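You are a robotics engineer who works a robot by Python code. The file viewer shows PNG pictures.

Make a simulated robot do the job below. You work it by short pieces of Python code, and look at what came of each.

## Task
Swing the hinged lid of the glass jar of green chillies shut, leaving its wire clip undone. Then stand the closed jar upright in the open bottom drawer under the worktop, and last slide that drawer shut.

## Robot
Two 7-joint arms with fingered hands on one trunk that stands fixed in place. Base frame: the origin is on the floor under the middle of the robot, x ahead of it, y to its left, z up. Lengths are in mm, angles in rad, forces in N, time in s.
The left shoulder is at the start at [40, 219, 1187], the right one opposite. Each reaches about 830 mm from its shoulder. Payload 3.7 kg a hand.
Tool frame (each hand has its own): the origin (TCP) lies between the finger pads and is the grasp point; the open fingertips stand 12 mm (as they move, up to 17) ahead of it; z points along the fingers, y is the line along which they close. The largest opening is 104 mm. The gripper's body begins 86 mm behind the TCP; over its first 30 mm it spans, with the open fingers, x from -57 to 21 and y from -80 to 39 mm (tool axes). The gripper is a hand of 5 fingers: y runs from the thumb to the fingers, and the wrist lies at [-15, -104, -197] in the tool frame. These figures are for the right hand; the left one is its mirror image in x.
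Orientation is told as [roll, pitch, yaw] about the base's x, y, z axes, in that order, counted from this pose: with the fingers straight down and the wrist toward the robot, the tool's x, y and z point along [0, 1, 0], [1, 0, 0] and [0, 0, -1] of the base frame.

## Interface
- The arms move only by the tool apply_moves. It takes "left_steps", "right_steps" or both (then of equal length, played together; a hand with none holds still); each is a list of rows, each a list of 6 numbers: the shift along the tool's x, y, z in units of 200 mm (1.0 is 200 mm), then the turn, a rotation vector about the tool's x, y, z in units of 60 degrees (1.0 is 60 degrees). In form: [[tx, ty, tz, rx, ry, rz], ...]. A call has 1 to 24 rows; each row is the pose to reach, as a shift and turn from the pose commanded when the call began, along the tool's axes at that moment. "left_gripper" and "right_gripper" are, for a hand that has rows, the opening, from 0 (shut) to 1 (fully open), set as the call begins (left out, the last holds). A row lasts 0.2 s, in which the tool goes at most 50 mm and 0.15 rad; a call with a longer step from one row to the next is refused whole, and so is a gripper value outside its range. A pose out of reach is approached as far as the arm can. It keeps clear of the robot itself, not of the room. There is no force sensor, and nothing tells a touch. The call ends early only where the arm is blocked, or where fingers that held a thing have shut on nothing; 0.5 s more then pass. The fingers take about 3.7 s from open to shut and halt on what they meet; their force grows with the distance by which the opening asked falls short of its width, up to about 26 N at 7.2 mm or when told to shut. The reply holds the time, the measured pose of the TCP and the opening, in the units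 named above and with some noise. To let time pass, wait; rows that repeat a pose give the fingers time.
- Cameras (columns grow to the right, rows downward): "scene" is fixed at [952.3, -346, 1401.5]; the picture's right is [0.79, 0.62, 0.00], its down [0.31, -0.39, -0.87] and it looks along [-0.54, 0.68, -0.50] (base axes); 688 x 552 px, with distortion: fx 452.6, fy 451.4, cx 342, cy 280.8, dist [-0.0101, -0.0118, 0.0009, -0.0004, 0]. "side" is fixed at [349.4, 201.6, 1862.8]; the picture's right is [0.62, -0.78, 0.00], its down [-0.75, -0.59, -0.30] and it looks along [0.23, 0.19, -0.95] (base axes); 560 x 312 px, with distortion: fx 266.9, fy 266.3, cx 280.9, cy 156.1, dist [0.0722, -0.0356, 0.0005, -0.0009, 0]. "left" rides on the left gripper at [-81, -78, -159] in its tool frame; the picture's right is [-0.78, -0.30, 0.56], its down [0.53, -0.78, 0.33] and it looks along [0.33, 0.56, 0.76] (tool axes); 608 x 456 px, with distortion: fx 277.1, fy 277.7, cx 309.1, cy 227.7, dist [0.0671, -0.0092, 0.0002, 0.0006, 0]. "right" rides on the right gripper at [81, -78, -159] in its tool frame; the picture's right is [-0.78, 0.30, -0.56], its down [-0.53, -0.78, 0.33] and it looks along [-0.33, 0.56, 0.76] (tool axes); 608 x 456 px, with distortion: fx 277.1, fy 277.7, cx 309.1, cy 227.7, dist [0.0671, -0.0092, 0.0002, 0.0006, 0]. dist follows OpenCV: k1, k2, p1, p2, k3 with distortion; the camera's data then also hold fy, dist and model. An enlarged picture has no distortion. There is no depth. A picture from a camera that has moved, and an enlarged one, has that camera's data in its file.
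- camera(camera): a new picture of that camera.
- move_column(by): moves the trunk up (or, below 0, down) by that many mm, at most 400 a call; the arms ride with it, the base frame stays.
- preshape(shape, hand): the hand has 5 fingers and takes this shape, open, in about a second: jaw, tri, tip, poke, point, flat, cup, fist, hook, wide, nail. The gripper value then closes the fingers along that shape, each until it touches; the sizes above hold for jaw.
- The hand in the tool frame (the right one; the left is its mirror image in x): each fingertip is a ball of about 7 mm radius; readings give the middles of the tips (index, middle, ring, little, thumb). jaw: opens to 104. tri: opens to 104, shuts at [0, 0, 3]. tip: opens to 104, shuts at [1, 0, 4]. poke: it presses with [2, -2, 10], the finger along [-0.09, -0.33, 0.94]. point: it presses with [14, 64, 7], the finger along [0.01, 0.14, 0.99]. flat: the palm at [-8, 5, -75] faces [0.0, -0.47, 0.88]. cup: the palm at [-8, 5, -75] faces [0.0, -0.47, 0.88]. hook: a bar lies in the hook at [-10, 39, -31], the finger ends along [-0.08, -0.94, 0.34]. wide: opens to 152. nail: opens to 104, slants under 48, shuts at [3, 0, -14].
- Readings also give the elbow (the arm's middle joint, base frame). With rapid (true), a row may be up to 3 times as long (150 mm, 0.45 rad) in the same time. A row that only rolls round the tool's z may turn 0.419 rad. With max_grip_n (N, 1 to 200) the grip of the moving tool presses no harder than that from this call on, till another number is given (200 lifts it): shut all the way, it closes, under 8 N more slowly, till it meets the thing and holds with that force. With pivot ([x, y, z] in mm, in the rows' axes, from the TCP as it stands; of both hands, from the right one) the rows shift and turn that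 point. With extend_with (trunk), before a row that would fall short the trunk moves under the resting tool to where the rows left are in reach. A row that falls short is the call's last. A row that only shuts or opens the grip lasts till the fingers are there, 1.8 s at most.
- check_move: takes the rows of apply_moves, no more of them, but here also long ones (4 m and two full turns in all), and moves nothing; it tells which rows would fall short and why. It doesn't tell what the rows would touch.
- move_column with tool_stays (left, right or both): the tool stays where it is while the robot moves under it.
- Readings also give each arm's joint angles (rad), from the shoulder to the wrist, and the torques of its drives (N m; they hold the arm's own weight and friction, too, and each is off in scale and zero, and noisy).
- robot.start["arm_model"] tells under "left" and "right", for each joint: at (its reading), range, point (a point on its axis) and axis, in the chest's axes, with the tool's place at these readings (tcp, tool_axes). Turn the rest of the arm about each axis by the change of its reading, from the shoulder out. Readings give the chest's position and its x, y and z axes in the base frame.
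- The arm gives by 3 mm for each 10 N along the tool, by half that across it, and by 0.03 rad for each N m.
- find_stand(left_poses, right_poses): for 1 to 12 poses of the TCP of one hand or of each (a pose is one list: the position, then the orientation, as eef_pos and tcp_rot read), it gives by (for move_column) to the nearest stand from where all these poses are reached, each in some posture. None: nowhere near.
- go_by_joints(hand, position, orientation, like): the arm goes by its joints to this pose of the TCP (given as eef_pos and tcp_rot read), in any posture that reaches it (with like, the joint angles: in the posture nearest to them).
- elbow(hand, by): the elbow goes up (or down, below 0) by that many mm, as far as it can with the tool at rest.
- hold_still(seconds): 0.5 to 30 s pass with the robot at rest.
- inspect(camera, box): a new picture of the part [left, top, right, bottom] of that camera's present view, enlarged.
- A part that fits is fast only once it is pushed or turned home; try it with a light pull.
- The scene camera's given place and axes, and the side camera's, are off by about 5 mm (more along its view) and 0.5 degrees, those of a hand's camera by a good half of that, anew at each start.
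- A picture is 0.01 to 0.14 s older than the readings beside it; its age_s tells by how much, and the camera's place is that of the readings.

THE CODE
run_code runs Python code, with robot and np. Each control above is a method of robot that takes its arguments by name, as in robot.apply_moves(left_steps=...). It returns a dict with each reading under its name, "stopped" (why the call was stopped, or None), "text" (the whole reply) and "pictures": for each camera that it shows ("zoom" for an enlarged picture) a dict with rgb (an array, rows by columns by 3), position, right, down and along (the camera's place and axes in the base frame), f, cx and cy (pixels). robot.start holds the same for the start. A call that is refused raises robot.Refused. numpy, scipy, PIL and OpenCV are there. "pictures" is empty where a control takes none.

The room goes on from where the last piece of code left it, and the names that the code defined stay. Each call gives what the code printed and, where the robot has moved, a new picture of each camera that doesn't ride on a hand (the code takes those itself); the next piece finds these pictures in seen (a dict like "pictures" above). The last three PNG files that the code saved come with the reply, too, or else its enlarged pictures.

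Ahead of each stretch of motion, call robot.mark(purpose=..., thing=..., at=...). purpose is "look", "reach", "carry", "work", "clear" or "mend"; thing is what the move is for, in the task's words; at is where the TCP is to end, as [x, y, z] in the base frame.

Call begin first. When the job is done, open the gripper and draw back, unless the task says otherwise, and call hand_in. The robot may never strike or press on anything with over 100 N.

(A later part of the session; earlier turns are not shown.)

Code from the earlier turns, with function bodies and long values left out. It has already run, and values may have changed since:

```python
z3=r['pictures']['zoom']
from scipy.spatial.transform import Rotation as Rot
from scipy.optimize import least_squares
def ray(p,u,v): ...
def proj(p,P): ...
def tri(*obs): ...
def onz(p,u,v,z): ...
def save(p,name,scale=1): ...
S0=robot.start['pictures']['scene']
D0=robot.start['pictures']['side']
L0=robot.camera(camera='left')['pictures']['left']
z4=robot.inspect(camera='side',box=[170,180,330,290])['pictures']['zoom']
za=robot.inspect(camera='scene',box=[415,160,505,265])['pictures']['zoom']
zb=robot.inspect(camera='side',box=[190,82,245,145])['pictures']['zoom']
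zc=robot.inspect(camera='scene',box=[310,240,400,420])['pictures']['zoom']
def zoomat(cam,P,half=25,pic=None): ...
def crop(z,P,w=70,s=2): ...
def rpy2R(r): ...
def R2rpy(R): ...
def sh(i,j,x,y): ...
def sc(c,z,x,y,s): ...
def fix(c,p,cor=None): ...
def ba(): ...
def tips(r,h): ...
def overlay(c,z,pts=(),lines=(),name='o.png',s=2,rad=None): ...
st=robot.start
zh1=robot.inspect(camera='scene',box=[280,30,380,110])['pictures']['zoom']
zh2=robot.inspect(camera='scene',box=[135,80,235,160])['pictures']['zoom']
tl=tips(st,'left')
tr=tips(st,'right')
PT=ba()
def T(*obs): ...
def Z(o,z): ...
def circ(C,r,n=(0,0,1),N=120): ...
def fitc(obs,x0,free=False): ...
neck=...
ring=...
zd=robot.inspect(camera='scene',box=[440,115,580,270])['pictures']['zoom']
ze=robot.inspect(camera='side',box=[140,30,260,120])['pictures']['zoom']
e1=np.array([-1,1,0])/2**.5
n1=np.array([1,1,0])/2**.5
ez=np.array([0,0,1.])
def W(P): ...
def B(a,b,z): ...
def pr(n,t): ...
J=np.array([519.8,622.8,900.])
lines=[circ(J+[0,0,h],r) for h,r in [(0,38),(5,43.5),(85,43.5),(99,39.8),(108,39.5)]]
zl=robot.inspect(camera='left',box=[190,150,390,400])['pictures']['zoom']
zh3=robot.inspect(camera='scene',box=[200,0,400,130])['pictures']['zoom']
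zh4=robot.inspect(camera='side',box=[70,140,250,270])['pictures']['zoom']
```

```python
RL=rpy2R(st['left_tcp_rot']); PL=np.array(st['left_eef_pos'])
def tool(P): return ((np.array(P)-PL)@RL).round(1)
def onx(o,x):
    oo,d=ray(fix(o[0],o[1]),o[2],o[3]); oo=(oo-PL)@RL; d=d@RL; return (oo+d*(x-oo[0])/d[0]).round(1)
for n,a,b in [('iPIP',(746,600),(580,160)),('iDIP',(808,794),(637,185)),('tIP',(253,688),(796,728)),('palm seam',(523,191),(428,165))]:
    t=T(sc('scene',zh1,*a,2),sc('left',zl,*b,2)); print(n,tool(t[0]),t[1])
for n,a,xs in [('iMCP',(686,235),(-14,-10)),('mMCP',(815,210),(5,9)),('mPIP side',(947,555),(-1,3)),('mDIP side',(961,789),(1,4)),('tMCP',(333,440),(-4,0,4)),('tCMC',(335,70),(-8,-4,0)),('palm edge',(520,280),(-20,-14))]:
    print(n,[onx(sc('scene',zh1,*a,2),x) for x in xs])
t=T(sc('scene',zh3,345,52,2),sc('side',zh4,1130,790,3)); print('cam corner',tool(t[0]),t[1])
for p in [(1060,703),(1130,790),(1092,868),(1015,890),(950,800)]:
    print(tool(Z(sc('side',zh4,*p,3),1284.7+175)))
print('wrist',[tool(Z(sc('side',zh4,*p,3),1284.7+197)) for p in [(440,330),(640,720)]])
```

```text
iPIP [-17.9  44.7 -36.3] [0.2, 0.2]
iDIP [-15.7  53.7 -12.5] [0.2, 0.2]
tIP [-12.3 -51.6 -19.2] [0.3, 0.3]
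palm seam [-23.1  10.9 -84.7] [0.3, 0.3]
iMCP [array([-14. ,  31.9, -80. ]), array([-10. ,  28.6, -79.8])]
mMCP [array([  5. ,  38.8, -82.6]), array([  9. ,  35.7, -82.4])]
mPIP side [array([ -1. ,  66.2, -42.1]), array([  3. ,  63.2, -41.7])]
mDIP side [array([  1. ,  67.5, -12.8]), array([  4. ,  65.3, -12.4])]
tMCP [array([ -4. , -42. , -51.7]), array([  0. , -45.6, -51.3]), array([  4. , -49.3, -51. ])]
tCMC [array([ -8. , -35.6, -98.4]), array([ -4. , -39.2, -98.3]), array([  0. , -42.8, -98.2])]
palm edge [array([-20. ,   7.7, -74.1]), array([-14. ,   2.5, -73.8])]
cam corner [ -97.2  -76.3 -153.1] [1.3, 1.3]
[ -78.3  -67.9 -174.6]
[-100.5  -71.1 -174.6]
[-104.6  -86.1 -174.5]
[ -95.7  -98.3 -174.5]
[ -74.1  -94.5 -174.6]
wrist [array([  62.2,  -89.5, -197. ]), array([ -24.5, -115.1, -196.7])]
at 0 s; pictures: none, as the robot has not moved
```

```python
AM=st['arm_model']['left']; q0=np.array(AM['at']); AX=np.array(AM['axis']); AX/=np.linalg.norm(AX,axis=1)[:,None]; PTS=np.array(AM['point']); RNG=np.array(AM['range'])
def fk(q,chest):
    R=np.eye(3);t=np.zeros(3);js=[]
    for i in range(7):
        js.append(R@PTS[i]+t); Ri=Rot.from_rotvec(AX[i]*(q[i]-q0[i])).as_matrix()
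        t=t+R@(PTS[i]-Ri@PTS[i]); R=R@Ri
    return R@np.array(AM['tcp'])+t+chest, R@np.array(AM['tool_axes']).T, np.array(js)+chest
def ik(P,R,chest,q,w=3):
    qs=np.array(q)
    def f(x):
        p,r,_=fk(x,chest); return np.concatenate([p-P,300*Rot.from_matrix(r@R.T).as_rotvec(),w*(x-qs)])
    s=least_squares(f,np.clip(qs,RNG[:,0]+.03,RNG[:,1]-.03),bounds=(RNG[:,0]+.02,RNG[:,1]-.02)); return s.x,np.linalg.norm(s.fun[:6])
def ori(psi,phi,roll=0):
    p,f=np.radians([psi,phi]); z=np.array([np.cos(p)*np.cos(f),np.sin(p)*np.cos(f),-np.sin(f)]); y=np.array([-np.sin(p),np.cos(p),0]); R=np.array([np.cross(y,z),y,z]).T
    return Rot.from_rotvec(np.radians(roll)*np.array([np.cos(p),np.sin(p),0])).as_matrix()@R
def chain(pts,rs,n=6):
    o=[]
    for i in range(len(pts)-1):
        for t in np.linspace(0,1,n): o.append(list(np.array(pts[i])*(1-t)+np.array(pts[i+1])*t)+[rs[i]*(1-t)+rs[i+1]*t])
    return np.array(o)
HJ={'index':chain([(-12,30,-80),(-9,45,-36),(-7,54,-12.5),(-6,58.5,3.5)],[10,9,8,7]),
'middle':chain([(7,37,-82),(10,64,-42),(11,66,-13),(11.3,59,3.7)],[10,9.5,8.5,7]),
'ring':chain([(27,35,-84),(28,60,-46),(28,63,-17),(28,60,0)],[10,9,8,7]),
'little':chain([(46,28,-90),(45,42,-54),(44,50,-34),(43,57,-19)],[10,8,7,7]),
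'thumb':chain([(-6,-38,-98),(-5,-40,-75),(-4,-42,-52),(-1,-52,-19),(0,-59.5,2.3)],[13,16,11.5,10,7.5]),
'palm':np.vstack([chain([(x,15,-89),(x*.7+5,-40,-122)],[15,19]) for x in(-8,9,26,43)]),
'wrist':chain([(15,-58,-136),(15,-104,-197)],[38,58]),
'cam':chain([(-88,-84,-167),(-20,-84,-167)],[26,12])}
u=np.array([np.cos(np.radians(64.2)),np.sin(np.radians(64.2)),0]); hax=np.cross(ez,u)
J=np.array([520.3,623,900.]); H=J+46*u+[0,0,109.3]
def lidax(al): a=np.radians(al); return -u*np.cos(a)+ez*np.sin(a), u*np.sin(a)+ez*np.cos(a)
def dcyl(X,C,n,r,h):
    d=X-C; z=d@n; rr=np.linalg.norm(d-np.outer(z,n),axis=1); a=rr-r;b=np.abs(z-h/2)-h/2
    return np.hypot(np.maximum(a,0),np.maximum(b,0))+np.minimum(np.maximum(a,b),0)
def dlid(P,R,al,HM=HJ,th=14):
    l,n=lidax(al); o={}
    for k,S in HM.items():
        X=P+S[:,:3]@R.T
        d=np.minimum(dcyl(X,H+46*l,n,43,th),np.linalg.norm(X-(H+95*l+8.4*n),axis=1)-5)
        o[k]=round(float((d-S[:,3]).min()),1)
    return o
chest=np.array(st['chest position'])
Rl=ori(-38,62); tipm=np.array([20,59.5,2])
def lidpose(al,r,gap=0,R=None):
    R=Rl if R is None else R
    l,n=lidax(al); off=60
    for _ in range(30):
        P=H+r*l+off*n-R@tipm; off-= (min(dlid(P,R,al).values())-gap)*.9
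    return P
q=q0
for al,r in [(117,76),(105,75),(90,73),(70,72),(50,70),(30,68),(10,66),(0,65)]:
    P=lidpose(al,r); q,e=ik(P,Rl,chest,q); print(al,P.round(),dlid(P,Rl,al),q.round(2),round(e,1),fk(q,chest)[2][3].round())
Rg=ori(-52,30,8); Pg=J+[0,0,54]+Rg[:,2]*15
q,e=ik(Pg,Rg,chest,q); print(Pg,q.round(2),e,fk(q,chest)[2][[3,5]].round())
cmdP=PL.copy(); cmdR=rpy2R([0,0,0])
def row(P,R,P0=None,R0=None):
    P0=cmdP if P0 is None else P0; R0=cmdR if R0 is None else R0
    return [float(x) for x in list((np.array(P)-P0)@R0/200)+list(Rot.from_matrix(R0.T@R).as_rotvec()/np.radians(60))]
c=robot.check_move(left_steps=[row(lidpose(117,76,15)+[0,0,70],Rl),row(lidpose(117,76,15),Rl),row(lidpose(90,73),Rl),row(lidpose(0,65),Rl),row(Pg-Rg[:,2]*70,Rg),row(Pg,Rg)])
print(c['text'])
```

```text
117 [ 548.  672. 1069.] {'index': 0.0, 'middle': 14.3, 'ring': 19.2, 'little': 18.4, 'thumb': 59.7, 'palm': 47.5, 'wrist': 96.3, 'cam': 168.0} [ 1.03  1.13 -0.3   0.9   1.   -1.2   0.55] 0.2 [ 171.  504. 1131.]
105 [ 538.  652. 1085.] {'index': 0.0, 'middle': 7.1, 'ring': 12.3, 'little': 11.9, 'thumb': 70.4, 'palm': 55.9, 'wrist': 107.2, 'cam': 178.7} [ 0.95  1.18 -0.27  1.06  1.02 -1.25  0.66] 0.0 [ 154.  511. 1130.]
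90 [ 529.  632. 1093.] {'index': -0.0, 'middle': 3.8, 'ring': 8.2, 'little': 10.1, 'thumb': 72.5, 'palm': 58.0, 'wrist': 112.0, 'cam': 180.7} [ 0.86  1.23 -0.25  1.2   1.05 -1.27  0.76] 0.0 [ 136.  518. 1131.]
70 [ 515.  604. 1096.] {'index': 0.0, 'middle': 0.5, 'ring': 3.1, 'little': 8.1, 'thumb': 74.0, 'palm': 61.9, 'wrist': 115.4, 'cam': 183.3} [ 0.71  1.31 -0.2   1.37  1.11 -1.26  0.9 ] 0.0 [ 110.  526. 1137.]
50 [ 504.  581. 1088.] {'index': 2.5, 'middle': 0.0, 'ring': 0.5, 'little': 8.1, 'thumb': 71.9, 'palm': 66.1, 'wrist': 117.2, 'cam': 185.4} [ 0.52  1.41 -0.14  1.51  1.17 -1.19  1.03] 0.1 [  84.  533. 1151.]
30 [ 496.  564. 1073.] {'index': 7.1, 'middle': 1.8, 'ring': 0.0, 'little': 9.3, 'thumb': 71.2, 'palm': 69.7, 'wrist': 121.8, 'cam': 190.5} [ 0.25  1.39  0.11  1.61  1.12 -1.2   1.09] 0.1 [  74.  532. 1138.]
10 [ 490.  552. 1054.] {'index': 11.2, 'middle': 3.7, 'ring': -0.0, 'little': 9.9, 'thumb': 74.4, 'palm': 73.2, 'wrist': 128.4, 'cam': 199.0} [ 0.12  1.32  0.24  1.68  1.05 -1.22  1.12] 0.0 [  69.  528. 1116.]
0 [ 489.  549. 1043.] {'index': 12.9, 'middle': 4.6, 'ring': 0.0, 'little': 9.8, 'thumb': 77.8, 'palm': 74.7, 'wrist': 131.2, 'cam': 204.1} [ 0.08  1.29  0.27  1.7   1.02 -1.22  1.12] 0.0 [  66.  526. 1107.]
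[529.12020142 613.40606641 946.57298948] [ 0.41  0.81  0.55  0.86  1.51 -1.08 -0.13] 0.19068026590629814 [[ 140.  458. 1002.]
 [ 328.  683. 1017.]]
every row is in reach
left fingertips at the last pose, as now bent (base frame): [[577.0, 643.0, 959.0], [575.0, 651.0, 944.0], [570.0, 662.0, 931.0], [553.0, 679.0, 927.0], [484.0, 575.0, 938.0]]
at 0 s; pictures: scene, side
```

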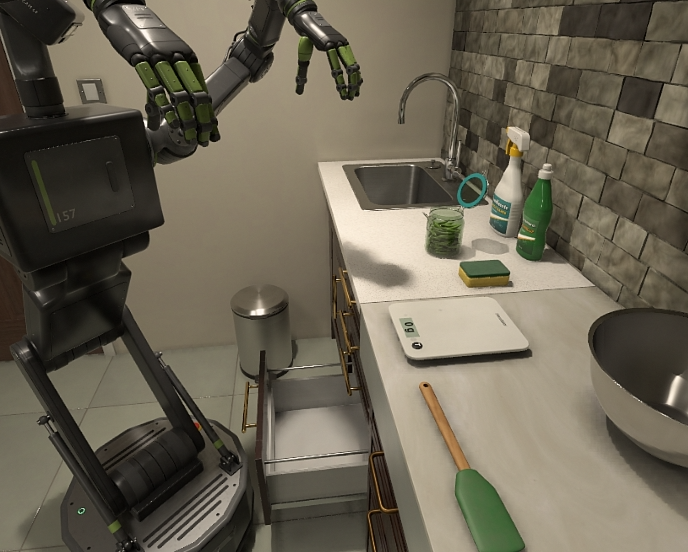

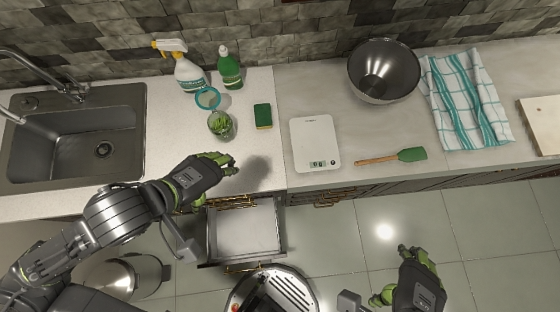

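```python
ALL=np.vstack(list(HJ.values()))
def lidpose(al,r,gap=0,R=None,th=14,soft=2.5):
    l,n=lidax(al); P=H+r*l+25*n-R@tipm
    for _ in range(200):
        X=P+ALL[:,:3]@R.T; d=dcyl(X,H+46*l,n,43,th)-ALL[:,3]; w=np.exp(-(d-d.min())/soft); c=(w@X)/w.sum()-H
        P=P+0.3*((r-c@l)*l-(c@hax)*hax)-0.7*(d.min()-gap)*n
    c=X[d.argmin()]-H
    return P,np.array([c@l,c@hax,c@n]).round()
for psi,phi,ro in [(-45,42,0),(-48,40,-8)]:
    R=ori(psi,phi,ro); q=q0; print(psi,phi,ro,R[:,1].round(2))
    for al,r in [(117,72),(105,72),(90,70),(70,68),(50,68),(30,68),(10,66),(0,65)]:
        P,c=lidpose(al,r,0,R); q,e=ik(P,R,chest,q); print(al,P.round(),c,list(dlid(P,R,al).values()),q.round(2),round(e,1))
# drawer poses
for psi in(-65,-75,-85):
  for dz in(-300,-380,-420):
    R=ori(psi,30,8); Jd=B(455,20,182); P=Jd+[0,0,54]+R[:,2]*15
    q,e=ik(P,R,chest+[0,0,dz],[0.1,0.8,0.2,1.0,1.2,-1,0]); js=fk(q,chest+[0,0,dz])[2]
    X=P+ALL[:,:3]@R.T; a=X@n1;b=X@e1
    print(psi,dz,q.round(2),round(e,1),'elbow',W(js[3]),'wrist',W(js[5]),'a',(a-ALL[:,3]).min().round(),(a+ALL[:,3]).max().round(),'b',(b-ALL[:,3]).min().round(),(b+ALL[:,3]).max().round())
```

```text
-45 42 0 [0.71 0.71 0.  ]
117 [767. 715. 920.] [72.  0. 72.] [184.7, 193.0, 195.0, 192.8, 113.7, 98.4, -0.0, 41.7] [ 1.2   0.74 -0.28  0.13  1.37 -0.56 -0.04] 141.4
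105 [ 601.  740. 1069.] [66. -4. 21.] [96.0, 108.3, 112.3, 113.5, 0.0, 79.2, 70.6, 127.4] [ 1.46  0.99 -0.34  0.13  1.3  -0.99 -0.06] 50.2
90 [ 592.  726. 1078.] [67. -2. 21.] [104.4, 114.6, 117.6, 117.1, -0.0, 84.3, 75.0, 132.4] [ 1.49  0.99 -0.36  0.13  1.29 -1.02 -0.05] 36.6
70 [ 505.  618. 1081.] [57. -3. 21.] [0.5, -0.0, 1.8, 7.1, 62.4, 50.0, 102.9, 173.0] [ 1.59  1.02 -0.38  0.05  1.27 -1.28 -0.12] 75.3
50 [ 503.  585. 1093.] [64. -3. 21.] [8.7, 2.2, -0.0, 4.9, 69.3, 53.7, 111.4, 184.0] [ 1.64  0.99 -0.41  0.05  1.24 -1.32 -0.07] 98.2
30 [ 496.  563. 1082.] [68. -6. 21.] [16.5, 5.8, -0.0, 3.9, 72.4, 55.5, 114.7, 189.0] [ 1.61  0.98 -0.39  0.05  1.25 -1.34 -0.08] 116.5
10 [ 492.  548. 1063.] [68. -9. 21.] [21.3, 8.8, 0.0, 2.4, 76.7, 55.5, 116.3, 191.6] [ 1.54  0.97 -0.35  0.05  1.29 -1.33 -0.11] 128.3
0 [ 491.  544. 1051.] [ 67. -10.  21.] [23.1, 9.9, 0.0, 1.6, 80.0, 54.9, 116.9, 192.7] [ 1.49  0.97 -0.33  0.05  1.31 -1.32 -0.13] 131.6
-48 40 -8 [ 0.74  0.66 -0.14]
117 [ 608.  747. 1051.] [65. -4. 22.] [93.6, 105.8, 111.4, 113.2, 0.0, 77.4, 70.2, 125.9] [ 1.43  0.99 -0.32  0.13  1.28 -1.05  0.02] 79.4
105 [ 602.  739. 1063.] [68. -2. 22.] [101.3, 113.3, 117.2, 117.8, 0.0, 84.7, 75.7, 131.6] [ 1.46  0.99 -0.34  0.13  1.27 -1.08  0.03] 70.9
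90 [ 516.  642. 1071.] [85. 14. 23.] [0.0, 3.0, 7.7, 13.5, 53.1, 38.6, 90.6, 158.6] [ 1.57  1.02 -0.37  0.05  1.25 -1.32 -0.04] 32.1
70 [ 504.  619. 1097.] [65. -4. 21.] [1.9, -0.0, 0.8, 7.3, 67.1, 55.7, 110.1, 180.8] [ 1.66  1.02 -0.41  0.05  1.2  -1.39  0.  ] 52.3
50 [ 501.  589. 1103.] [66. -2. 21.] [10.7, 3.1, -0.0, 5.7, 71.3, 56.9, 114.4, 187.8] [ 1.68  0.99 -0.42  0.05  1.19 -1.42  0.03] 73.4
30 [ 494.  567. 1091.] [69. -5. 21.] [17.8, 6.7, -0.0, 4.2, 75.4, 57.8, 117.2, 191.8] [ 1.65  0.98 -0.4   0.05  1.2  -1.44  0.02] 91.7
10 [ 491.  552. 1071.] [68. -9. 21.] [22.3, 9.5, 0.0, 2.2, 80.7, 56.3, 118.0, 193.7] [ 1.58  0.97 -0.37  0.05  1.23 -1.43 -0.01] 103.8
0 [ 490.  547. 1060.] [ 68. -11.  21.] [23.9, 10.5, 0.0, 1.1, 84.4, 54.7, 117.9, 194.1] [ 1.54  0.97 -0.35  0.05  1.25 -1.42 -0.02] 107.5
-65 -300 [ 0.11  0.3   0.8   0.14  1.8  -1.21 -1.55] 18.4 elbow [293.5 169.8 591.8] wrist [396.6 209.4 319.7] a 346.0 535.0 b -25.0 272.0
-65 -380 [-0.19  0.11  0.71  0.95  1.78 -1.12 -1.05] 0.1 elbow [187.6 192.3 496. ] wrist [404.2 214.4 298.9] a 346.0 535.0 b -25.0 272.0
-65 -420 [-0.29  0.09  0.68  1.21  1.76 -1.07 -0.87] 0.1 elbow [159.3 208.6 460.8] wrist [404.2 214.4 298.9] a 346.0 535.0 b -25.0 272.0
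-75 -300 [ 0.14  0.34  0.7   0.13  1.72 -1.26 -1.51] 29.3 elbow [308.3 171.6 598. ] wrist [424.4 212.7 331.5] a 381.0 537.0 b -33.0 278.0
-75 -380 [-0.12  0.22  0.64  0.82  1.76 -1.24 -1.09] 0.1 elbow [226.3 200.4 500.7] wrist [438.7 220.3 299. ] a 381.0 537.0 b -33.0 278.0
-75 -420 [-0.24  0.2   0.62  1.1   1.76 -1.2  -0.9 ] 0.1 elbow [195.4 219.5 463.1] wrist [438.7 220.3 298.9] a 381.0 537.0 b -33.0 278.0
-85 -300 [ 0.18  0.38  0.61  0.13  1.65 -1.31 -1.49] 40.9 elbow [322.4 170.6 604.3] wrist [451.1 210.7 343.5] a 394.0 543.0 b -39.0 278.0
-85 -380 [-0.02  0.32  0.57  0.63  1.71 -1.37 -1.16] 0.1 elbow [270.2 198.4 509.6] wrist [473.7 220.1 299. ] a 394.0 543.0 b -39.0 278.0
-85 -420 [-0.16  0.29  0.55  0.97  1.74 -1.32 -0.95] 0.1 elbow [233.7 222.4 467.9] wrist [473.7 220.1 298.9] a 394.0 543.0 b -39.0 278.0
at 0 s; pictures: none, as the robot has not moved
```

```python
FING=np.vstack([HJ[k] for k in('index','middle','ring','little')]); FING=FING[FING[:,2]>-45]
def lidpose(al,r,gap=0,R=None,th=14,soft=2.5):
    l,n=lidax(al); P=H+r*l+35*n-R@tipm
    for _ in range(200):
        X=P+FING[:,:3]@R.T; d=dcyl(X,H+46*l,n,43,th)-FING[:,3]; w=np.exp(-(d-d.min())/soft); c=(w@X)/w.sum()-H
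        P=P+0.15*((r-c@l)*l-(c@hax)*hax)-0.5*(d.min()-gap)*n
    c=X[d.argmin()]-H
    return P,np.array([c@l,c@hax,c@n]).round()
for psi,phi,ro in [(-45,45,0),(-45,52,0)]:
    R=ori(psi,phi,ro); q=q0; print(psi,phi,ro,R[:,1].round(2))
    for al,r in [(117,72),(105,72),(90,70),(70,68),(50,68),(30,68),(10,66),(0,65)]:
        P,c=lidpose(al,r,0,R); q,e=ik(P,R,chest,q); print(al,P.round(),c,list(dlid(P,R,al).values()),q.round(2),round(e,1))
def ike(P,R,ch,q,E):
    def f(x):
        p,r,js=fk(x,ch); return np.concatenate([p-P,300*Rot.from_matrix(r@R.T).as_rotvec(),0.02*(js[3]-E)])
    s=least_squares(f,np.clip(q,RNG[:,0]+.03,RNG[:,1]-.03),bounds=(RNG[:,0]+.02,RNG[:,1]-.02)); return s.x,np.linalg.norm(s.fun[:6])
def armclear(E,Wr,camc):
    S=np.array([W(E+(Wr-E)*t) for t in np.linspace(0,1,60)]); S3=np.array([E+(Wr-E)*t for t in np.linspace(0,1,60)])
    front=np.hypot(S[:,0]-323,np.maximum(S[:,2]-434,0)).min(); rail=np.hypot(S[:,1]-283,np.maximum(S[:,2]-378,0)).min()
    return dict(front=round(front),rail=round(rail),cab=round(561-S[S[:,2]>450,0].max()),cam=round(np.linalg.norm(S3-camc,axis=1).min()))
ch=chest+[0,0,-400]
for psi,phi,ro in[(-75,30,0),(-85,30,0),(-80,25,0),(-80,35,0)]:
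    R=ori(psi,phi,ro); Jd=B(462,5,182); P=Jd+[0,0,56]+R[:,2]*7; print(psi,phi,ro)
    for ang in(0,30,60,90):
        E=B(330+200*np.sin(np.radians(ang)),170+200*np.cos(np.radians(ang)),560)
        q,e=ike(P,R,ch,np.array([0.3,0.6,0.2,.9,1.5,-1,-.5]),E); js=fk(q,ch)[2]
        print('  ',ang,q.round(2),round(e,1),'elbow',W(js[3]),'wrist',W(js[5]),armclear(js[3],js[5],P+R@[-88,-84,-167]))
```

```text
-45 45 0 [0.71 0.71 0.  ]
117 [ 549.  667. 1026.] [74.  3. 23.] [-8.1, 8.3, 18.1, 25.9, 32.1, 6.5, 58.3, 127.3] [ 0.81  1.13 -0.14  0.75  1.46 -1.02  0.26] 0.3
105 [ 543.  657. 1038.] [76.  4. 23.] [-4.7, 11.2, 18.8, 23.0, 36.1, 12.7, 63.3, 131.6] [ 0.71  1.17 -0.11  0.87  1.48 -1.02  0.35] 0.0
90 [ 529.  642. 1051.] [80. 10. 23.] [-1.0, 11.8, 17.5, 17.5, 42.3, 22.3, 73.4, 141.1] [ 0.54  1.24 -0.03  1.04  1.52 -0.99  0.47] 0.1
70 [ 504.  619. 1079.] [55. -1. 21.] [0.1, 0.0, 2.2, 7.9, 62.3, 50.9, 103.5, 172.5] [ 0.24  1.26  0.29  1.26  1.45 -1.06  0.62] 0.1
50 [ 501.  586. 1091.] [63.  1. 21.] [6.6, 1.6, -0.0, 5.7, 69.5, 56.3, 113.1, 184.3] [ 0.14  1.24  0.4   1.42  1.37 -1.09  0.76] 0.0
30 [ 495.  563. 1081.] [67. -4. 21.] [14.7, 5.1, -0.0, 5.0, 72.6, 58.4, 116.7, 190.7] [ 0.06  1.19  0.49  1.54  1.3  -1.11  0.83] 0.0
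10 [ 490.  549. 1061.] [67. -6. 21.] [19.7, 8.1, 0.0, 3.7, 76.9, 58.8, 118.9, 193.8] [-0.01  1.13  0.53  1.61  1.25 -1.1   0.86] 0.0
0 [ 489.  545. 1050.] [67. -7. 21.] [21.6, 9.2, 0.0, 2.8, 80.2, 58.4, 119.7, 195.2] [-0.03  1.1   0.54  1.63  1.23 -1.09  0.86] 0.0
-45 52 0 [0.71 0.71 0.  ]
117 [ 547.  670. 1023.] [74.  2. 23.] [-9.2, 7.3, 17.3, 25.3, 33.5, 6.3, 59.5, 128.5] [ 0.86  1.13 -0.2   0.78  1.33 -1.06  0.3 ] 0.2
105 [ 540.  660. 1035.] [76.  3. 23.] [-5.5, 10.6, 18.8, 23.4, 36.8, 12.2, 64.0, 132.0] [ 0.78  1.17 -0.17  0.89  1.35 -1.06  0.38] 0.0
90 [ 528.  645. 1048.] [80.  7. 23.] [-1.4, 13.9, 19.9, 19.2, 41.8, 21.9, 72.9, 140.1] [ 0.63  1.24 -0.12  1.05  1.39 -1.05  0.5 ] 0.0
70 [ 502.  622. 1075.] [ 63. -10.  21.] [0.0, 0.9, 4.1, 10.6, 61.4, 51.7, 104.0, 169.2] [ 0.33  1.31  0.17  1.27  1.39 -1.09  0.64] 0.1
50 [ 497.  590. 1086.] [60.  8. 21.] [3.3, 0.1, 0.0, 7.4, 69.4, 61.0, 115.6, 183.5] [ 0.2   1.29  0.32  1.43  1.31 -1.15  0.77] 0.0
30 [ 492.  565. 1078.] [66.  1. 21.] [10.6, 3.4, -0.0, 7.4, 72.6, 63.5, 120.1, 192.1] [ 0.11  1.23  0.41  1.55  1.24 -1.17  0.85] 0.0
10 [ 488.  550. 1059.] [66. -2. 21.] [16.0, 6.2, -0.0, 6.5, 76.8, 64.8, 123.2, 197.4] [ 0.04  1.17  0.46  1.62  1.18 -1.17  0.88] 0.0
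0 [ 487.  546. 1048.] [66. -3. 21.] [18.2, 7.4, 0.0, 5.7, 80.2, 65.0, 124.7, 199.5] [ 0.02  1.15  0.47  1.64  1.16 -1.16  0.88] 0.0
-75 30 0
   0 [-0.25  0.72 -0.35  1.06  2.84 -0.73 -1.17] 0.0 elbow [299.5 302.1 548.3] wrist [457.7 206.4 320.2] {'front': 46, 'rail': 48, 'cab': 194, 'cam': 100}
   30 [-0.25  0.72 -0.35  1.06  2.84 -0.73 -1.17] 0.1 elbow [299.5 302.  548.3] wrist [457.7 206.4 320.2] {'front': 46, 'rail': 48, 'cab': 194, 'cam': 100}
   60 [-0.25  0.72 -0.35  1.06  2.84 -0.73 -1.17] 0.1 elbow [299.6 302.  548.2] wrist [457.8 206.4 320.2] {'front': 46, 'rail': 48, 'cab': 194, 'cam': 100}
   90 [-0.25  0.72 -0.35  1.06  2.84 -0.73 -1.17] 0.1 elbow [299.6 301.9 548.2] wrist [457.8 206.4 320.1] {'front': 46, 'rail': 48, 'cab': 194, 'cam': 100}
-85 30 0
   0 [-0.09  0.78 -0.55  0.92  2.84 -0.89 -1.17] 0.1 elbow [334.3 283.  554.5] wrist [492.7 204.1 320.2] {'front': 77, 'rail': 56, 'cab': 157, 'cam': 93}
   30 [-0.09  0.78 -0.55  0.92  2.84 -0.89 -1.17] 0.0 elbow [334.3 282.9 554.5] wrist [492.7 204.1 320.2] {'front': 77, 'rail': 56, 'cab': 157, 'cam': 93}
   60 [-0.09  0.78 -0.55  0.92  2.84 -0.9  -1.17] 0.1 elbow [334.3 282.8 554.4] wrist [492.8 204.1 320.2] {'front': 77, 'rail': 56, 'cab': 157, 'cam': 93}
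   90 [-0.09  0.78 -0.55  0.91  2.84 -0.9  -1.17] 0.1 elbow [334.4 282.7 554.4] wrist [492.8 204.  320.1] {'front': 77, 'rail': 56, 'cab': 157, 'cam': 93}
-80 25 0
   0 [-0.12  0.71 -0.44  0.86  2.84 -0.95 -1.15] 0.1 elbow [317.3 277.5 540.9] wrist [478.9 211.3 304.9] {'front': 56, 'rail': 49, 'cab': 183, 'cam': 90}
   30 [-0.12  0.71 -0.44  0.86  2.84 -0.95 -1.15] 0.0 elbow [317.4 277.4 540.9] wrist [479.  211.3 304.9] {'front': 56, 'rail': 49, 'cab': 183, 'cam': 90}
   60 [-0.12  0.71 -0.44  0.86  2.84 -0.95 -1.15] 0.1 elbow [317.5 277.3 540.9] wrist [479.1 211.3 304.8] {'front': 56, 'rail': 49, 'cab': 183, 'cam': 90}
   90 [-0.12  0.71 -0.44  0.86  2.84 -0.95 -1.15] 0.1 elbow [317.5 277.2 540.8] wrist [479.1 211.3 304.8] {'front': 56, 'rail': 49, 'cab': 183, 'cam': 90}
-80 35 0
   0 [-0.22  0.8  -0.45  1.11  2.84 -0.68 -1.19] 0.0 elbow [319.3 306.6 562.5] wrist [470.7 199.6 334.9] {'front': 68, 'rail': 57, 'cab': 167, 'cam': 102}
   30 [-0.22  0.8  -0.45  1.11  2.84 -0.68 -1.18] 0.0 elbow [319.3 306.6 562.5] wrist [470.8 199.6 334.9] {'front': 68, 'rail': 57, 'cab': 167, 'cam': 102}
   60 [-0.22  0.8  -0.45  1.11  2.84 -0.68 -1.18] 0.1 elbow [319.4 306.5 562.5] wrist [470.8 199.6 334.9] {'front': 68, 'rail': 57, 'cab': 167, 'cam': 102}
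   90 [-0.22  0.8  -0.45  1.1   2.84 -0.68 -1.18] 0.1 elbow [319.4 306.5 562.4] wrist [470.9 199.6 334.8] {'front': 68, 'rail': 57, 'cab': 167, 'cam': 102}
at 0 s; pictures: none, as the robot has not moved
```

```python
Rl=ori(-42,50); ti=np.array([-6,58.5,3.5]); tm=np.array([11.3,59,3.7]); tr_=np.array([28,60,0.])
def lidpose(al,gap=0,th=14,R=Rl):
    l,n=lidax(al); w=np.interp(al,[20,60,90,117],[1,.7,.2,0]); ref=ti*(1-w)+tr_*w; r=np.interp(al,[0,60,90,117],[66,68,73,75]); off=60
    for _ in range(40):
        P=H+r*l+off*n-R@ref-2*hax; off-=(min(dlid(P,R,al,th=th).values())-gap)*.8
    return P
q=q0
for al in(117,110,100,90,80,70,60,50,40,30,20,10,0):
    P=lidpose(al); l,n=lidax(al); X=P+FING[:,:3]@Rl.T; d=dcyl(X,H+46*l,n,43,14)-FING[:,3]; c=X[d.argmin()]-H
    q,e=ik(P,Rl,chest,q); print(al,P.round(),np.round([c@l,c@hax,c@n]),list(dlid(P,Rl,al).values()),q.round(2),round(e,1))
from scipy.interpolate import PchipInterpolator, CubicSpline
def path(wps,vmax=40,wmax=0.12,ease=True,P0=None,R0=None):
    P0=cmdP if P0 is None else P0; R0=cmdR if R0 is None else R0
    Y=np.array([list(P0)+[0,0,0]]+[list(P)+list(Rot.from_matrix(R0.T@R).as_rotvec()) for P,R in wps])
    sc_=lambda D:np.maximum(np.linalg.norm(D[:,:3],axis=1)/vmax,np.linalg.norm(D[:,3:],axis=1)/wmax)
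    s=np.r_[0,np.cumsum(sc_(np.diff(Y,axis=0))+1e-6)]; f=PchipInterpolator(s,Y)
    ss=np.linspace(0,s[-1],800); L=np.r_[0,np.cumsum(sc_(np.diff(f(ss),axis=0)))]
    for N in range(1,200):
        k=np.arange(N); v=np.minimum(1,np.minimum(k+1,N-k)/2.5) if ease else np.ones(N)
        if v.sum()>=L[-1]: break
    Yr=f(np.interp(np.cumsum(v)/v.sum()*L[-1],L,ss))
    return [(y[:3],R0@Rot.from_rotvec(y[3:]).as_matrix()) for y in Yr]
last=st
def show(r):
    global last; last=r
    print('t',r['time'],'stopped',r['stopped'],'pos',r['left_eef_pos'],'err',(np.array(r['left_eef_pos'])-cmdP).round(1),'roterr',Rot.from_matrix(rpy2R(r['left_tcp_rot'])@cmdR.T).as_rotvec().round(3),'w',r['left_gripper_width'])
    print(' q',r['left_joint angles'],'tau',r['left_joint torques'],'elbow',W(r['left_elbow']),'chest',r['chest position'],r['trunk travel left (down, up)'])
def run(poses,**kw):
    global cmdP,cmdR
    assert len(poses)<=24,len(poses)
    r=robot.apply_moves(left_steps=[row(P,R) for P,R in poses],**kw); cmdP,cmdR=np.array(poses[-1][0]),poses[-1][1]; show(r)
    if r['stopped']: print(r['text'])
    return r
Pb=lidpose(117)+u*16
pp=path([(Pb+[0,0,92]-u*55,ori(-47,54)),(Pb+[0,0,45]+u*2,Rl),(Pb,Rl)])
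print(len(pp))
for P,R in pp:
    X=P+ALL[:,:3]@R.T; print(P.round(),min(dlid(P,R,117.5).values()),(X@n1+ALL[:,3]).max().round())
print(robot.check_move(left_steps=[row(P,R) for P,R in pp])['text'])
```

```text
117 [ 526.  682. 1060.] [92. 15. 21.] [0.0, 20.4, 27.0, 30.5, 52.9, 50.7, 98.5, 166.3] [ 0.8   1.22 -0.15  0.87  1.37 -1.08  0.4 ] 0.2
110 [ 523.  673. 1069.] [93. 13. 20.] [0.0, 16.9, 24.0, 26.5, 58.0, 53.4, 101.6, 169.9] [ 0.74  1.24 -0.14  0.94  1.38 -1.08  0.46] 0.0
100 [ 518.  659. 1078.] [92.  8. 21.] [-0.0, 11.9, 18.3, 21.3, 62.7, 56.5, 105.3, 174.0] [ 0.65  1.29 -0.1   1.05  1.4  -1.07  0.55] 0.0
90 [ 513.  644. 1085.] [90.  3. 22.] [0.0, 6.8, 12.0, 15.8, 66.5, 59.4, 108.7, 177.9] [ 0.52  1.34 -0.04  1.16  1.43 -1.05  0.63] 0.0
80 [ 510.  627. 1089.] [89. -3. 22.] [-0.0, 2.4, 6.2, 10.4, 69.2, 59.8, 110.7, 180.1] [ 0.39  1.37  0.05  1.25  1.43 -1.03  0.72] 0.0
70 [ 507.  611. 1091.] [ 81. -16.  21.] [-0.0, 0.0, 2.2, 7.4, 71.1, 59.3, 112.4, 180.7] [ 0.26  1.37  0.16  1.34  1.4  -1.03  0.79] 0.0
60 [ 505.  597. 1091.] [71. -8. 21.] [2.1, 0.0, 0.5, 6.2, 70.6, 59.0, 114.2, 181.7] [ 0.19  1.35  0.25  1.41  1.36 -1.05  0.84] 0.0
50 [ 502.  585. 1089.] [63.  4. 21.] [5.2, 1.1, -0.0, 6.0, 69.7, 59.8, 116.0, 184.1] [ 0.12  1.32  0.33  1.47  1.31 -1.08  0.88] 0.0
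40 [ 499.  574. 1085.] [64.  2. 21.] [8.9, 2.7, 0.0, 6.2, 70.0, 61.0, 117.4, 187.3] [ 0.08  1.29  0.39  1.53  1.27 -1.1   0.92] 0.0
30 [ 496.  564. 1078.] [66.  0. 21.] [12.2, 4.3, 0.0, 6.1, 71.6, 62.1, 119.2, 191.0] [ 0.04  1.26  0.43  1.58  1.23 -1.11  0.95] 0.0
20 [ 494.  555. 1070.] [67. -2. 21.] [15.1, 5.7, 0.0, 5.9, 74.1, 62.9, 120.9, 194.7] [ 0.01  1.22  0.46  1.62  1.19 -1.12  0.97] 0.0
10 [ 491.  549. 1060.] [66. -2. 21.] [17.3, 6.9, 0.0, 5.5, 76.8, 64.0, 122.9, 197.2] [-0.02  1.19  0.48  1.65  1.17 -1.11  0.98] 0.0
0 [ 489.  545. 1048.] [66. -2. 21.] [19.2, 7.9, 0.0, 5.0, 80.4, 64.7, 124.8, 199.6] [-0.05  1.16  0.49  1.68  1.14 -1.11  0.98] 0.0
14
[ 346.  393. 1282.] 364.6 601.0
[ 361.  413. 1277.] 338.0 627.0
[ 380.  440. 1268.] 303.4 659.0
[ 399.  467. 1257.] 267.2 692.0
[ 419.  497. 1244.] 228.8 727.0
[ 439.  527. 1228.] 189.5 761.0
[ 457.  556. 1211.] 150.7 794.0
[ 475.  586. 1193.] 112.7 827.0
[ 491.  615. 1174.] 76.3 859.0
[ 507.  645. 1153.] 43.1 890.0
[ 522.  675. 1134.] 24.3 921.0
[ 533.  698. 1107.] 23.3 944.0
[ 533.  698. 1075.] 16.4 944.0
[ 533.  696. 1060.] 15.1 943.0
every row is in reach
left fingertips at the last pose, as now bent (base frame): [[576.0, 734.0, 1062.0], [568.0, 743.0, 1050.0], [557.0, 754.0, 1042.0], [537.0, 768.0, 1047.0], [494.0, 650.0, 1059.0]]
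at 0 s; pictures: scene, side
```

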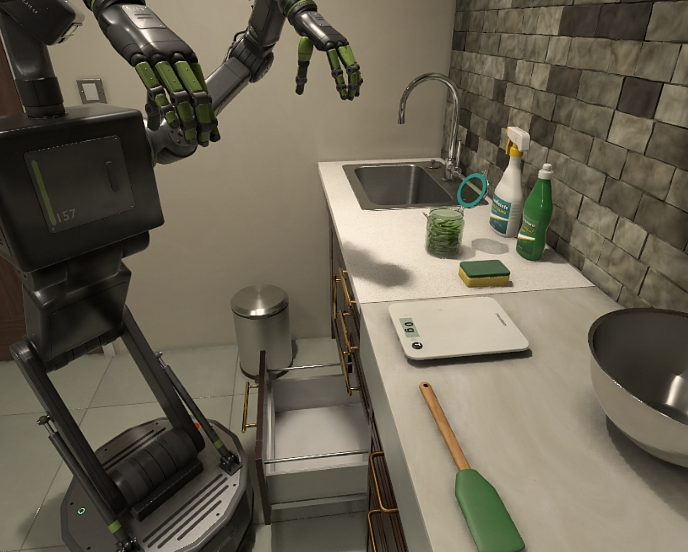

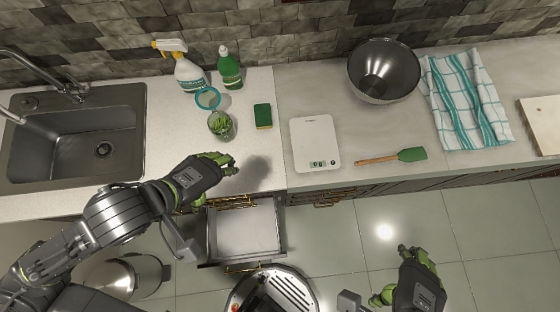

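```python
Rl=ori(-52,50)
def lidpose(al,gap=0,th=14,R=Rl):
    l,n=lidax(al); w=np.interp(al,[20,60,90,117],[1,.55,.1,0]); ref=ti*(1-w)+tr_*w; r=np.interp(al,[0,60,90,117],[66,68,72,73]); off=60
    for _ in range(40):
        P=H+r*l+off*n-R@ref; off-=(min(dlid(P,R,al,th=th).values())-gap)*.8
    return P
for al in(117,105,90,75,60,45,30,15,0):
    P=lidpose(al); l,n=lidax(al); X=P+FING[:,:3]@Rl.T; d=dcyl(X,H+46*l,n,43,14)-FING[:,3]; c=X[d.argmin()]-H
    print(al,P.round(),np.round([c@l,c@hax,c@n]),list(dlid(P,Rl,al).values()))
Pb=lidpose(117)+u*12
pp=path([(Pb+[0,0,97]-u*52,ori(-56,54)),(Pb+[0,0,48]+u*3,Rl),(Pb,Rl)])
cl=[min(dlid(P,R,117.5).values()) for P,R in pp]; am=max(((P+ALL[:,:3]@R.T)@n1+ALL[:,3]).max() for P,R in pp); print(cl[-5:],am)
assert min(cl)>9 and am<955
robot.mark(purpose='reach',thing='hinged lid of the glass jar',at=[float(x) for x in Pb])
r=run(pp)
def look():
    a=robot.inspect(camera='scene',box=[400,145,520,270])['pictures']['zoom']
    b=robot.inspect(camera='side',box=[180,75,260,150])['pictures']['zoom']
    c=robot.camera(camera='left')['pictures']['left']
    return a,b,c
a,b,c=look(); overlay('scene',a,tips(r,'left'),name='o1.png',rad=7); save(b,'o2.png',2); overlay('left',c,lines=lines,name='o3.png')
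```

```text
117 [ 516.  688. 1059.] [91. 17. 21.] [0.0, 20.3, 30.1, 36.0, 51.1, 54.4, 102.7, 168.7]
105 [ 510.  673. 1072.] [89. 13. 22.] [-0.0, 14.4, 23.8, 30.5, 58.6, 59.0, 107.0, 173.7]
90 [ 502.  652. 1082.] [91. 11. 22.] [0.0, 7.1, 14.7, 22.8, 65.0, 62.0, 111.5, 179.1]
75 [ 497.  631. 1088.] [77. -8. 21.] [0.0, 3.1, 8.4, 17.2, 67.0, 62.2, 113.6, 182.0]
60 [ 493.  608. 1089.] [68. -2. 21.] [0.2, 0.0, 2.6, 11.8, 70.2, 61.8, 115.4, 184.3]
45 [ 488.  588. 1085.] [61.  7. 21.] [3.8, 0.2, 0.0, 9.0, 72.6, 62.7, 117.1, 188.9]
30 [ 484.  571. 1078.] [65.  3. 21.] [9.9, 3.0, -0.0, 8.1, 74.0, 63.7, 119.7, 192.8]
15 [ 481.  558. 1065.] [66.  0. 21.] [15.2, 5.7, 0.0, 6.8, 77.6, 64.0, 122.0, 196.1]
0 [ 478.  551. 1048.] [66.  0. 21.] [19.2, 7.9, 0.0, 5.0, 82.5, 63.9, 124.0, 198.9]
[42.7, 25.6, 16.9, 12.1, 11.2] 943.1379697349068
t 3.3 stopped None pos [521.6, 694.6, 1115.0] err [ 0.1 -4.4 55.7] roterr [ 0.004  0.006 -0.004] w 103.5
 q [-1.157, 2.032, 0.735, 0.272, 2.847, -1.127, -0.168] tau [7.59, 5.17, 3.56, -3.26, 0.57, 0.47, -0.02] elbow [ 478.8  219.  1233. ] chest [1.4, 2.8, 1185.1] [-424.0, 48.0]
at 3 s; pictures: scene, side, o1.png, o2.png, o3.png
```

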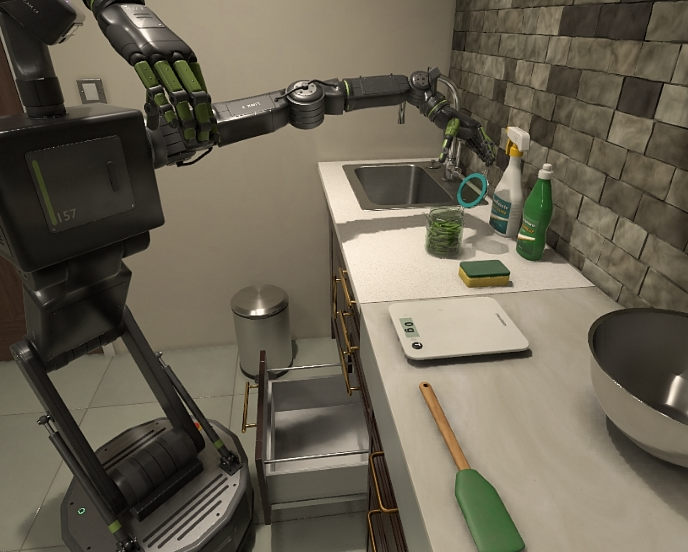

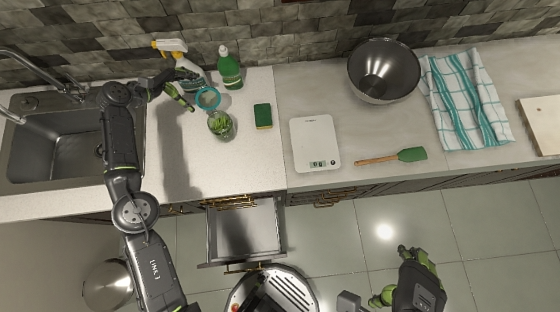

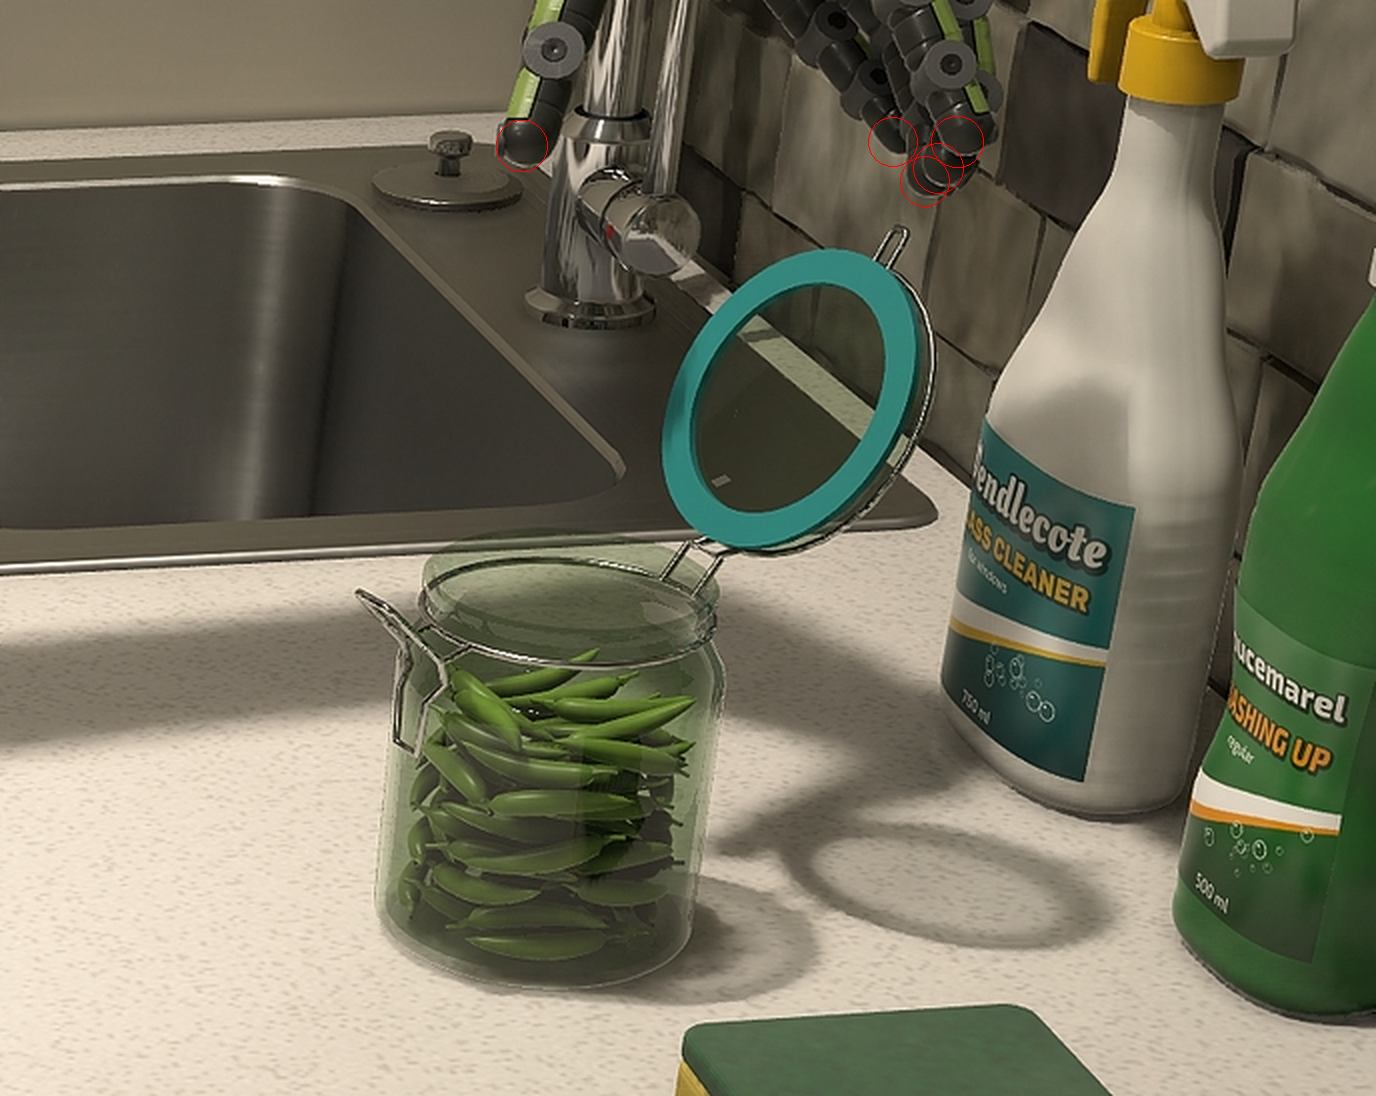

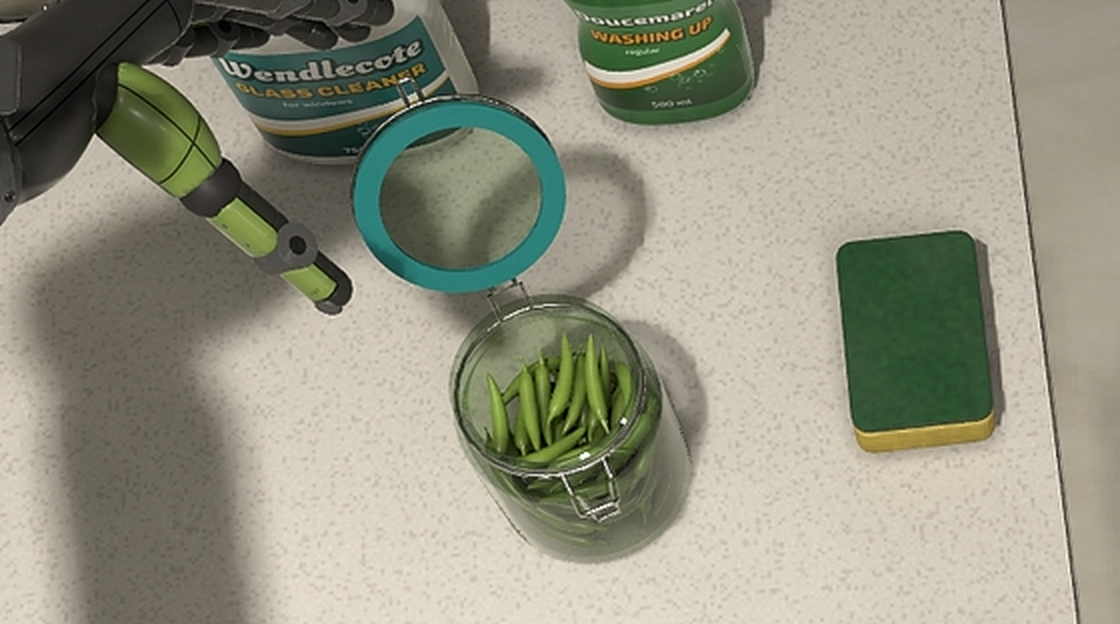

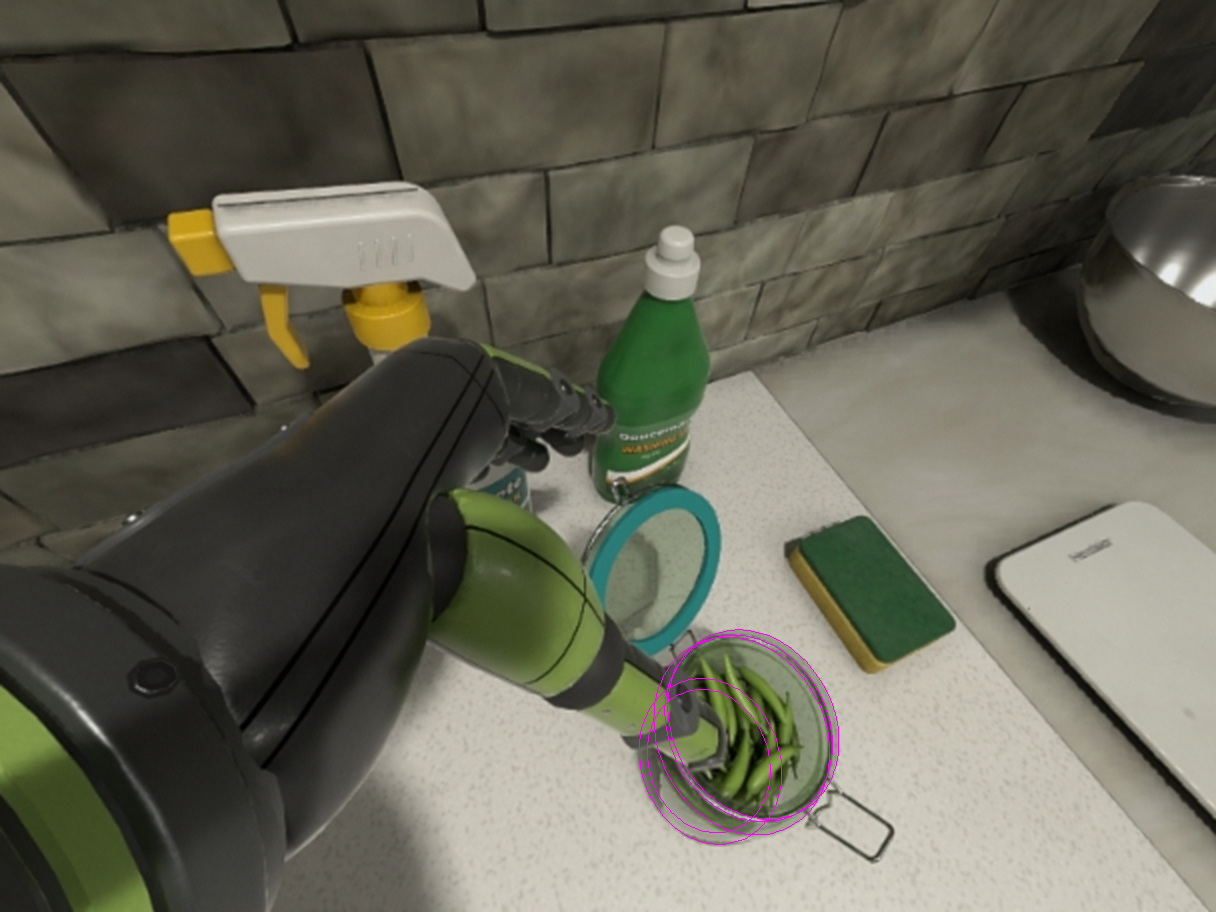

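```python
print(r['text'])
cmdP=np.array(r['left_eef_pos']); cmdR=rpy2R(r['left_tcp_rot'])
for psi,phi in[(-52,50),(-46,50),(-42,50)]:
    R=ori(psi,phi); Pb=lidpose(117,R=R)+u*10
    pp=path([(Pb+[0,0,30]+u*2,R),(Pb,R)],vmax=25)
    arc=[(lidpose(al,R=R),R) for al in(117,108,99,90,80,70,60,50,40,30,20,10,0)]
    print(psi,len(pp),[min(dlid(P,R_,117.5).values()) for P,R_ in pp],robot.check_move(left_steps=[row(P,R_) for P,R_ in pp+arc])['text'])
```

```text
time: 3.3
left_eef_pos: [521.6, 694.6, 1115.0]
left_tcp_rot: [-0.691, 0.002, 0.659]
left_gripper_width: 103.5
left_shape: jaw
left_fingertips: [[-5.7, 58.0, 3.7], [11.5, 58.3, 3.5], [28.2, 60.0, -0.2], [43.2, 56.7, -18.9], [0.3, -59.5, 2.3]]
left_joint angles: [-1.157, 2.032, 0.735, 0.272, 2.847, -1.127, -0.168]
left_joint torques: [7.59, 5.17, 3.56, -3.26, 0.57, 0.47, -0.02]
left_elbow: [183.7, 493.4, 1233.0]
left hand out of reach, approached as far as the arm can: row 12 (row 12: joint 1, 5 at its end (1 is at the shoulder); short by 12.0 mm and 0.017 rad)
right_eef_pos: [425.0, 1.6, 1286.2]
right_tcp_rot: [0.0, 0.0, -0.001]
right_gripper_width: 103.8
right_shape: jaw
right_fingertips: [[6.0, 57.8, 3.5], [-11.4, 59.5, 4.0], [-27.6, 59.3, 0.3], [-43.0, 56.9, -19.3], [0.0, -58.9, 2.1]]
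right_joint angles: [2.423, 0.298, -1.614, 1.595, -1.375, 1.581, -1.847]
right_joint torques: [11.02, 0.88, 4.12, -4.44, -0.86, -0.32, -0.01]
right_elbow: [242.8, -292.9, 1419.0]
left joints allow a turn about the tool's z of: [0.0, -0.698]
trunk travel left (down, up): [-424.0, 48.0]
chest position: [1.4, 2.8, 1185.1]
chest axes: [[1.0, 0.0, -0.0014], [0.0, 1.0, -0.0024], [0.0014, 0.0024, 1.0]]
-52 4 [13.9, 9.1, 10.9, 9.2] left hand would fall short: row 2, 3, 4 (row 2: joint 1, 5 at its end (1 is at the shoulder); short by 10.0 mm and 0.0 rad; another posture of the arm reaches the last pose; with extend_with the robot looks for a place from which the rows are in reach)
left fingertips at the last pose, as now bent (base frame): [[525.0, 581.0, 1049.0], [518.0, 591.0, 1038.0], [509.0, 604.0, 1030.0], [492.0, 621.0, 1035.0], [429.0, 513.0, 1046.0]]
-46 4 [15.1, 10.8, 11.5, 9.3] every row is in reach
left fingertips at the last pose, as now bent (base frame): [[527.0, 583.0, 1049.0], [519.0, 592.0, 1038.0], [509.0, 604.0, 1030.0], [491.0, 619.0, 1035.0], [439.0, 505.0, 1046.0]]
-42 5 [17.3, 14.6, 11.3, 11.0, 9.2] every row is in reach
left fingertips at the last pose, as now bent (base frame): [[529.0, 584.0, 1049.0], [520.0, 593.0, 1038.0], [509.0, 604.0, 1030.0], [490.0, 618.0, 1035.0], [446.0, 501.0, 1046.0]]
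at 3 s; pictures: scene, side
```

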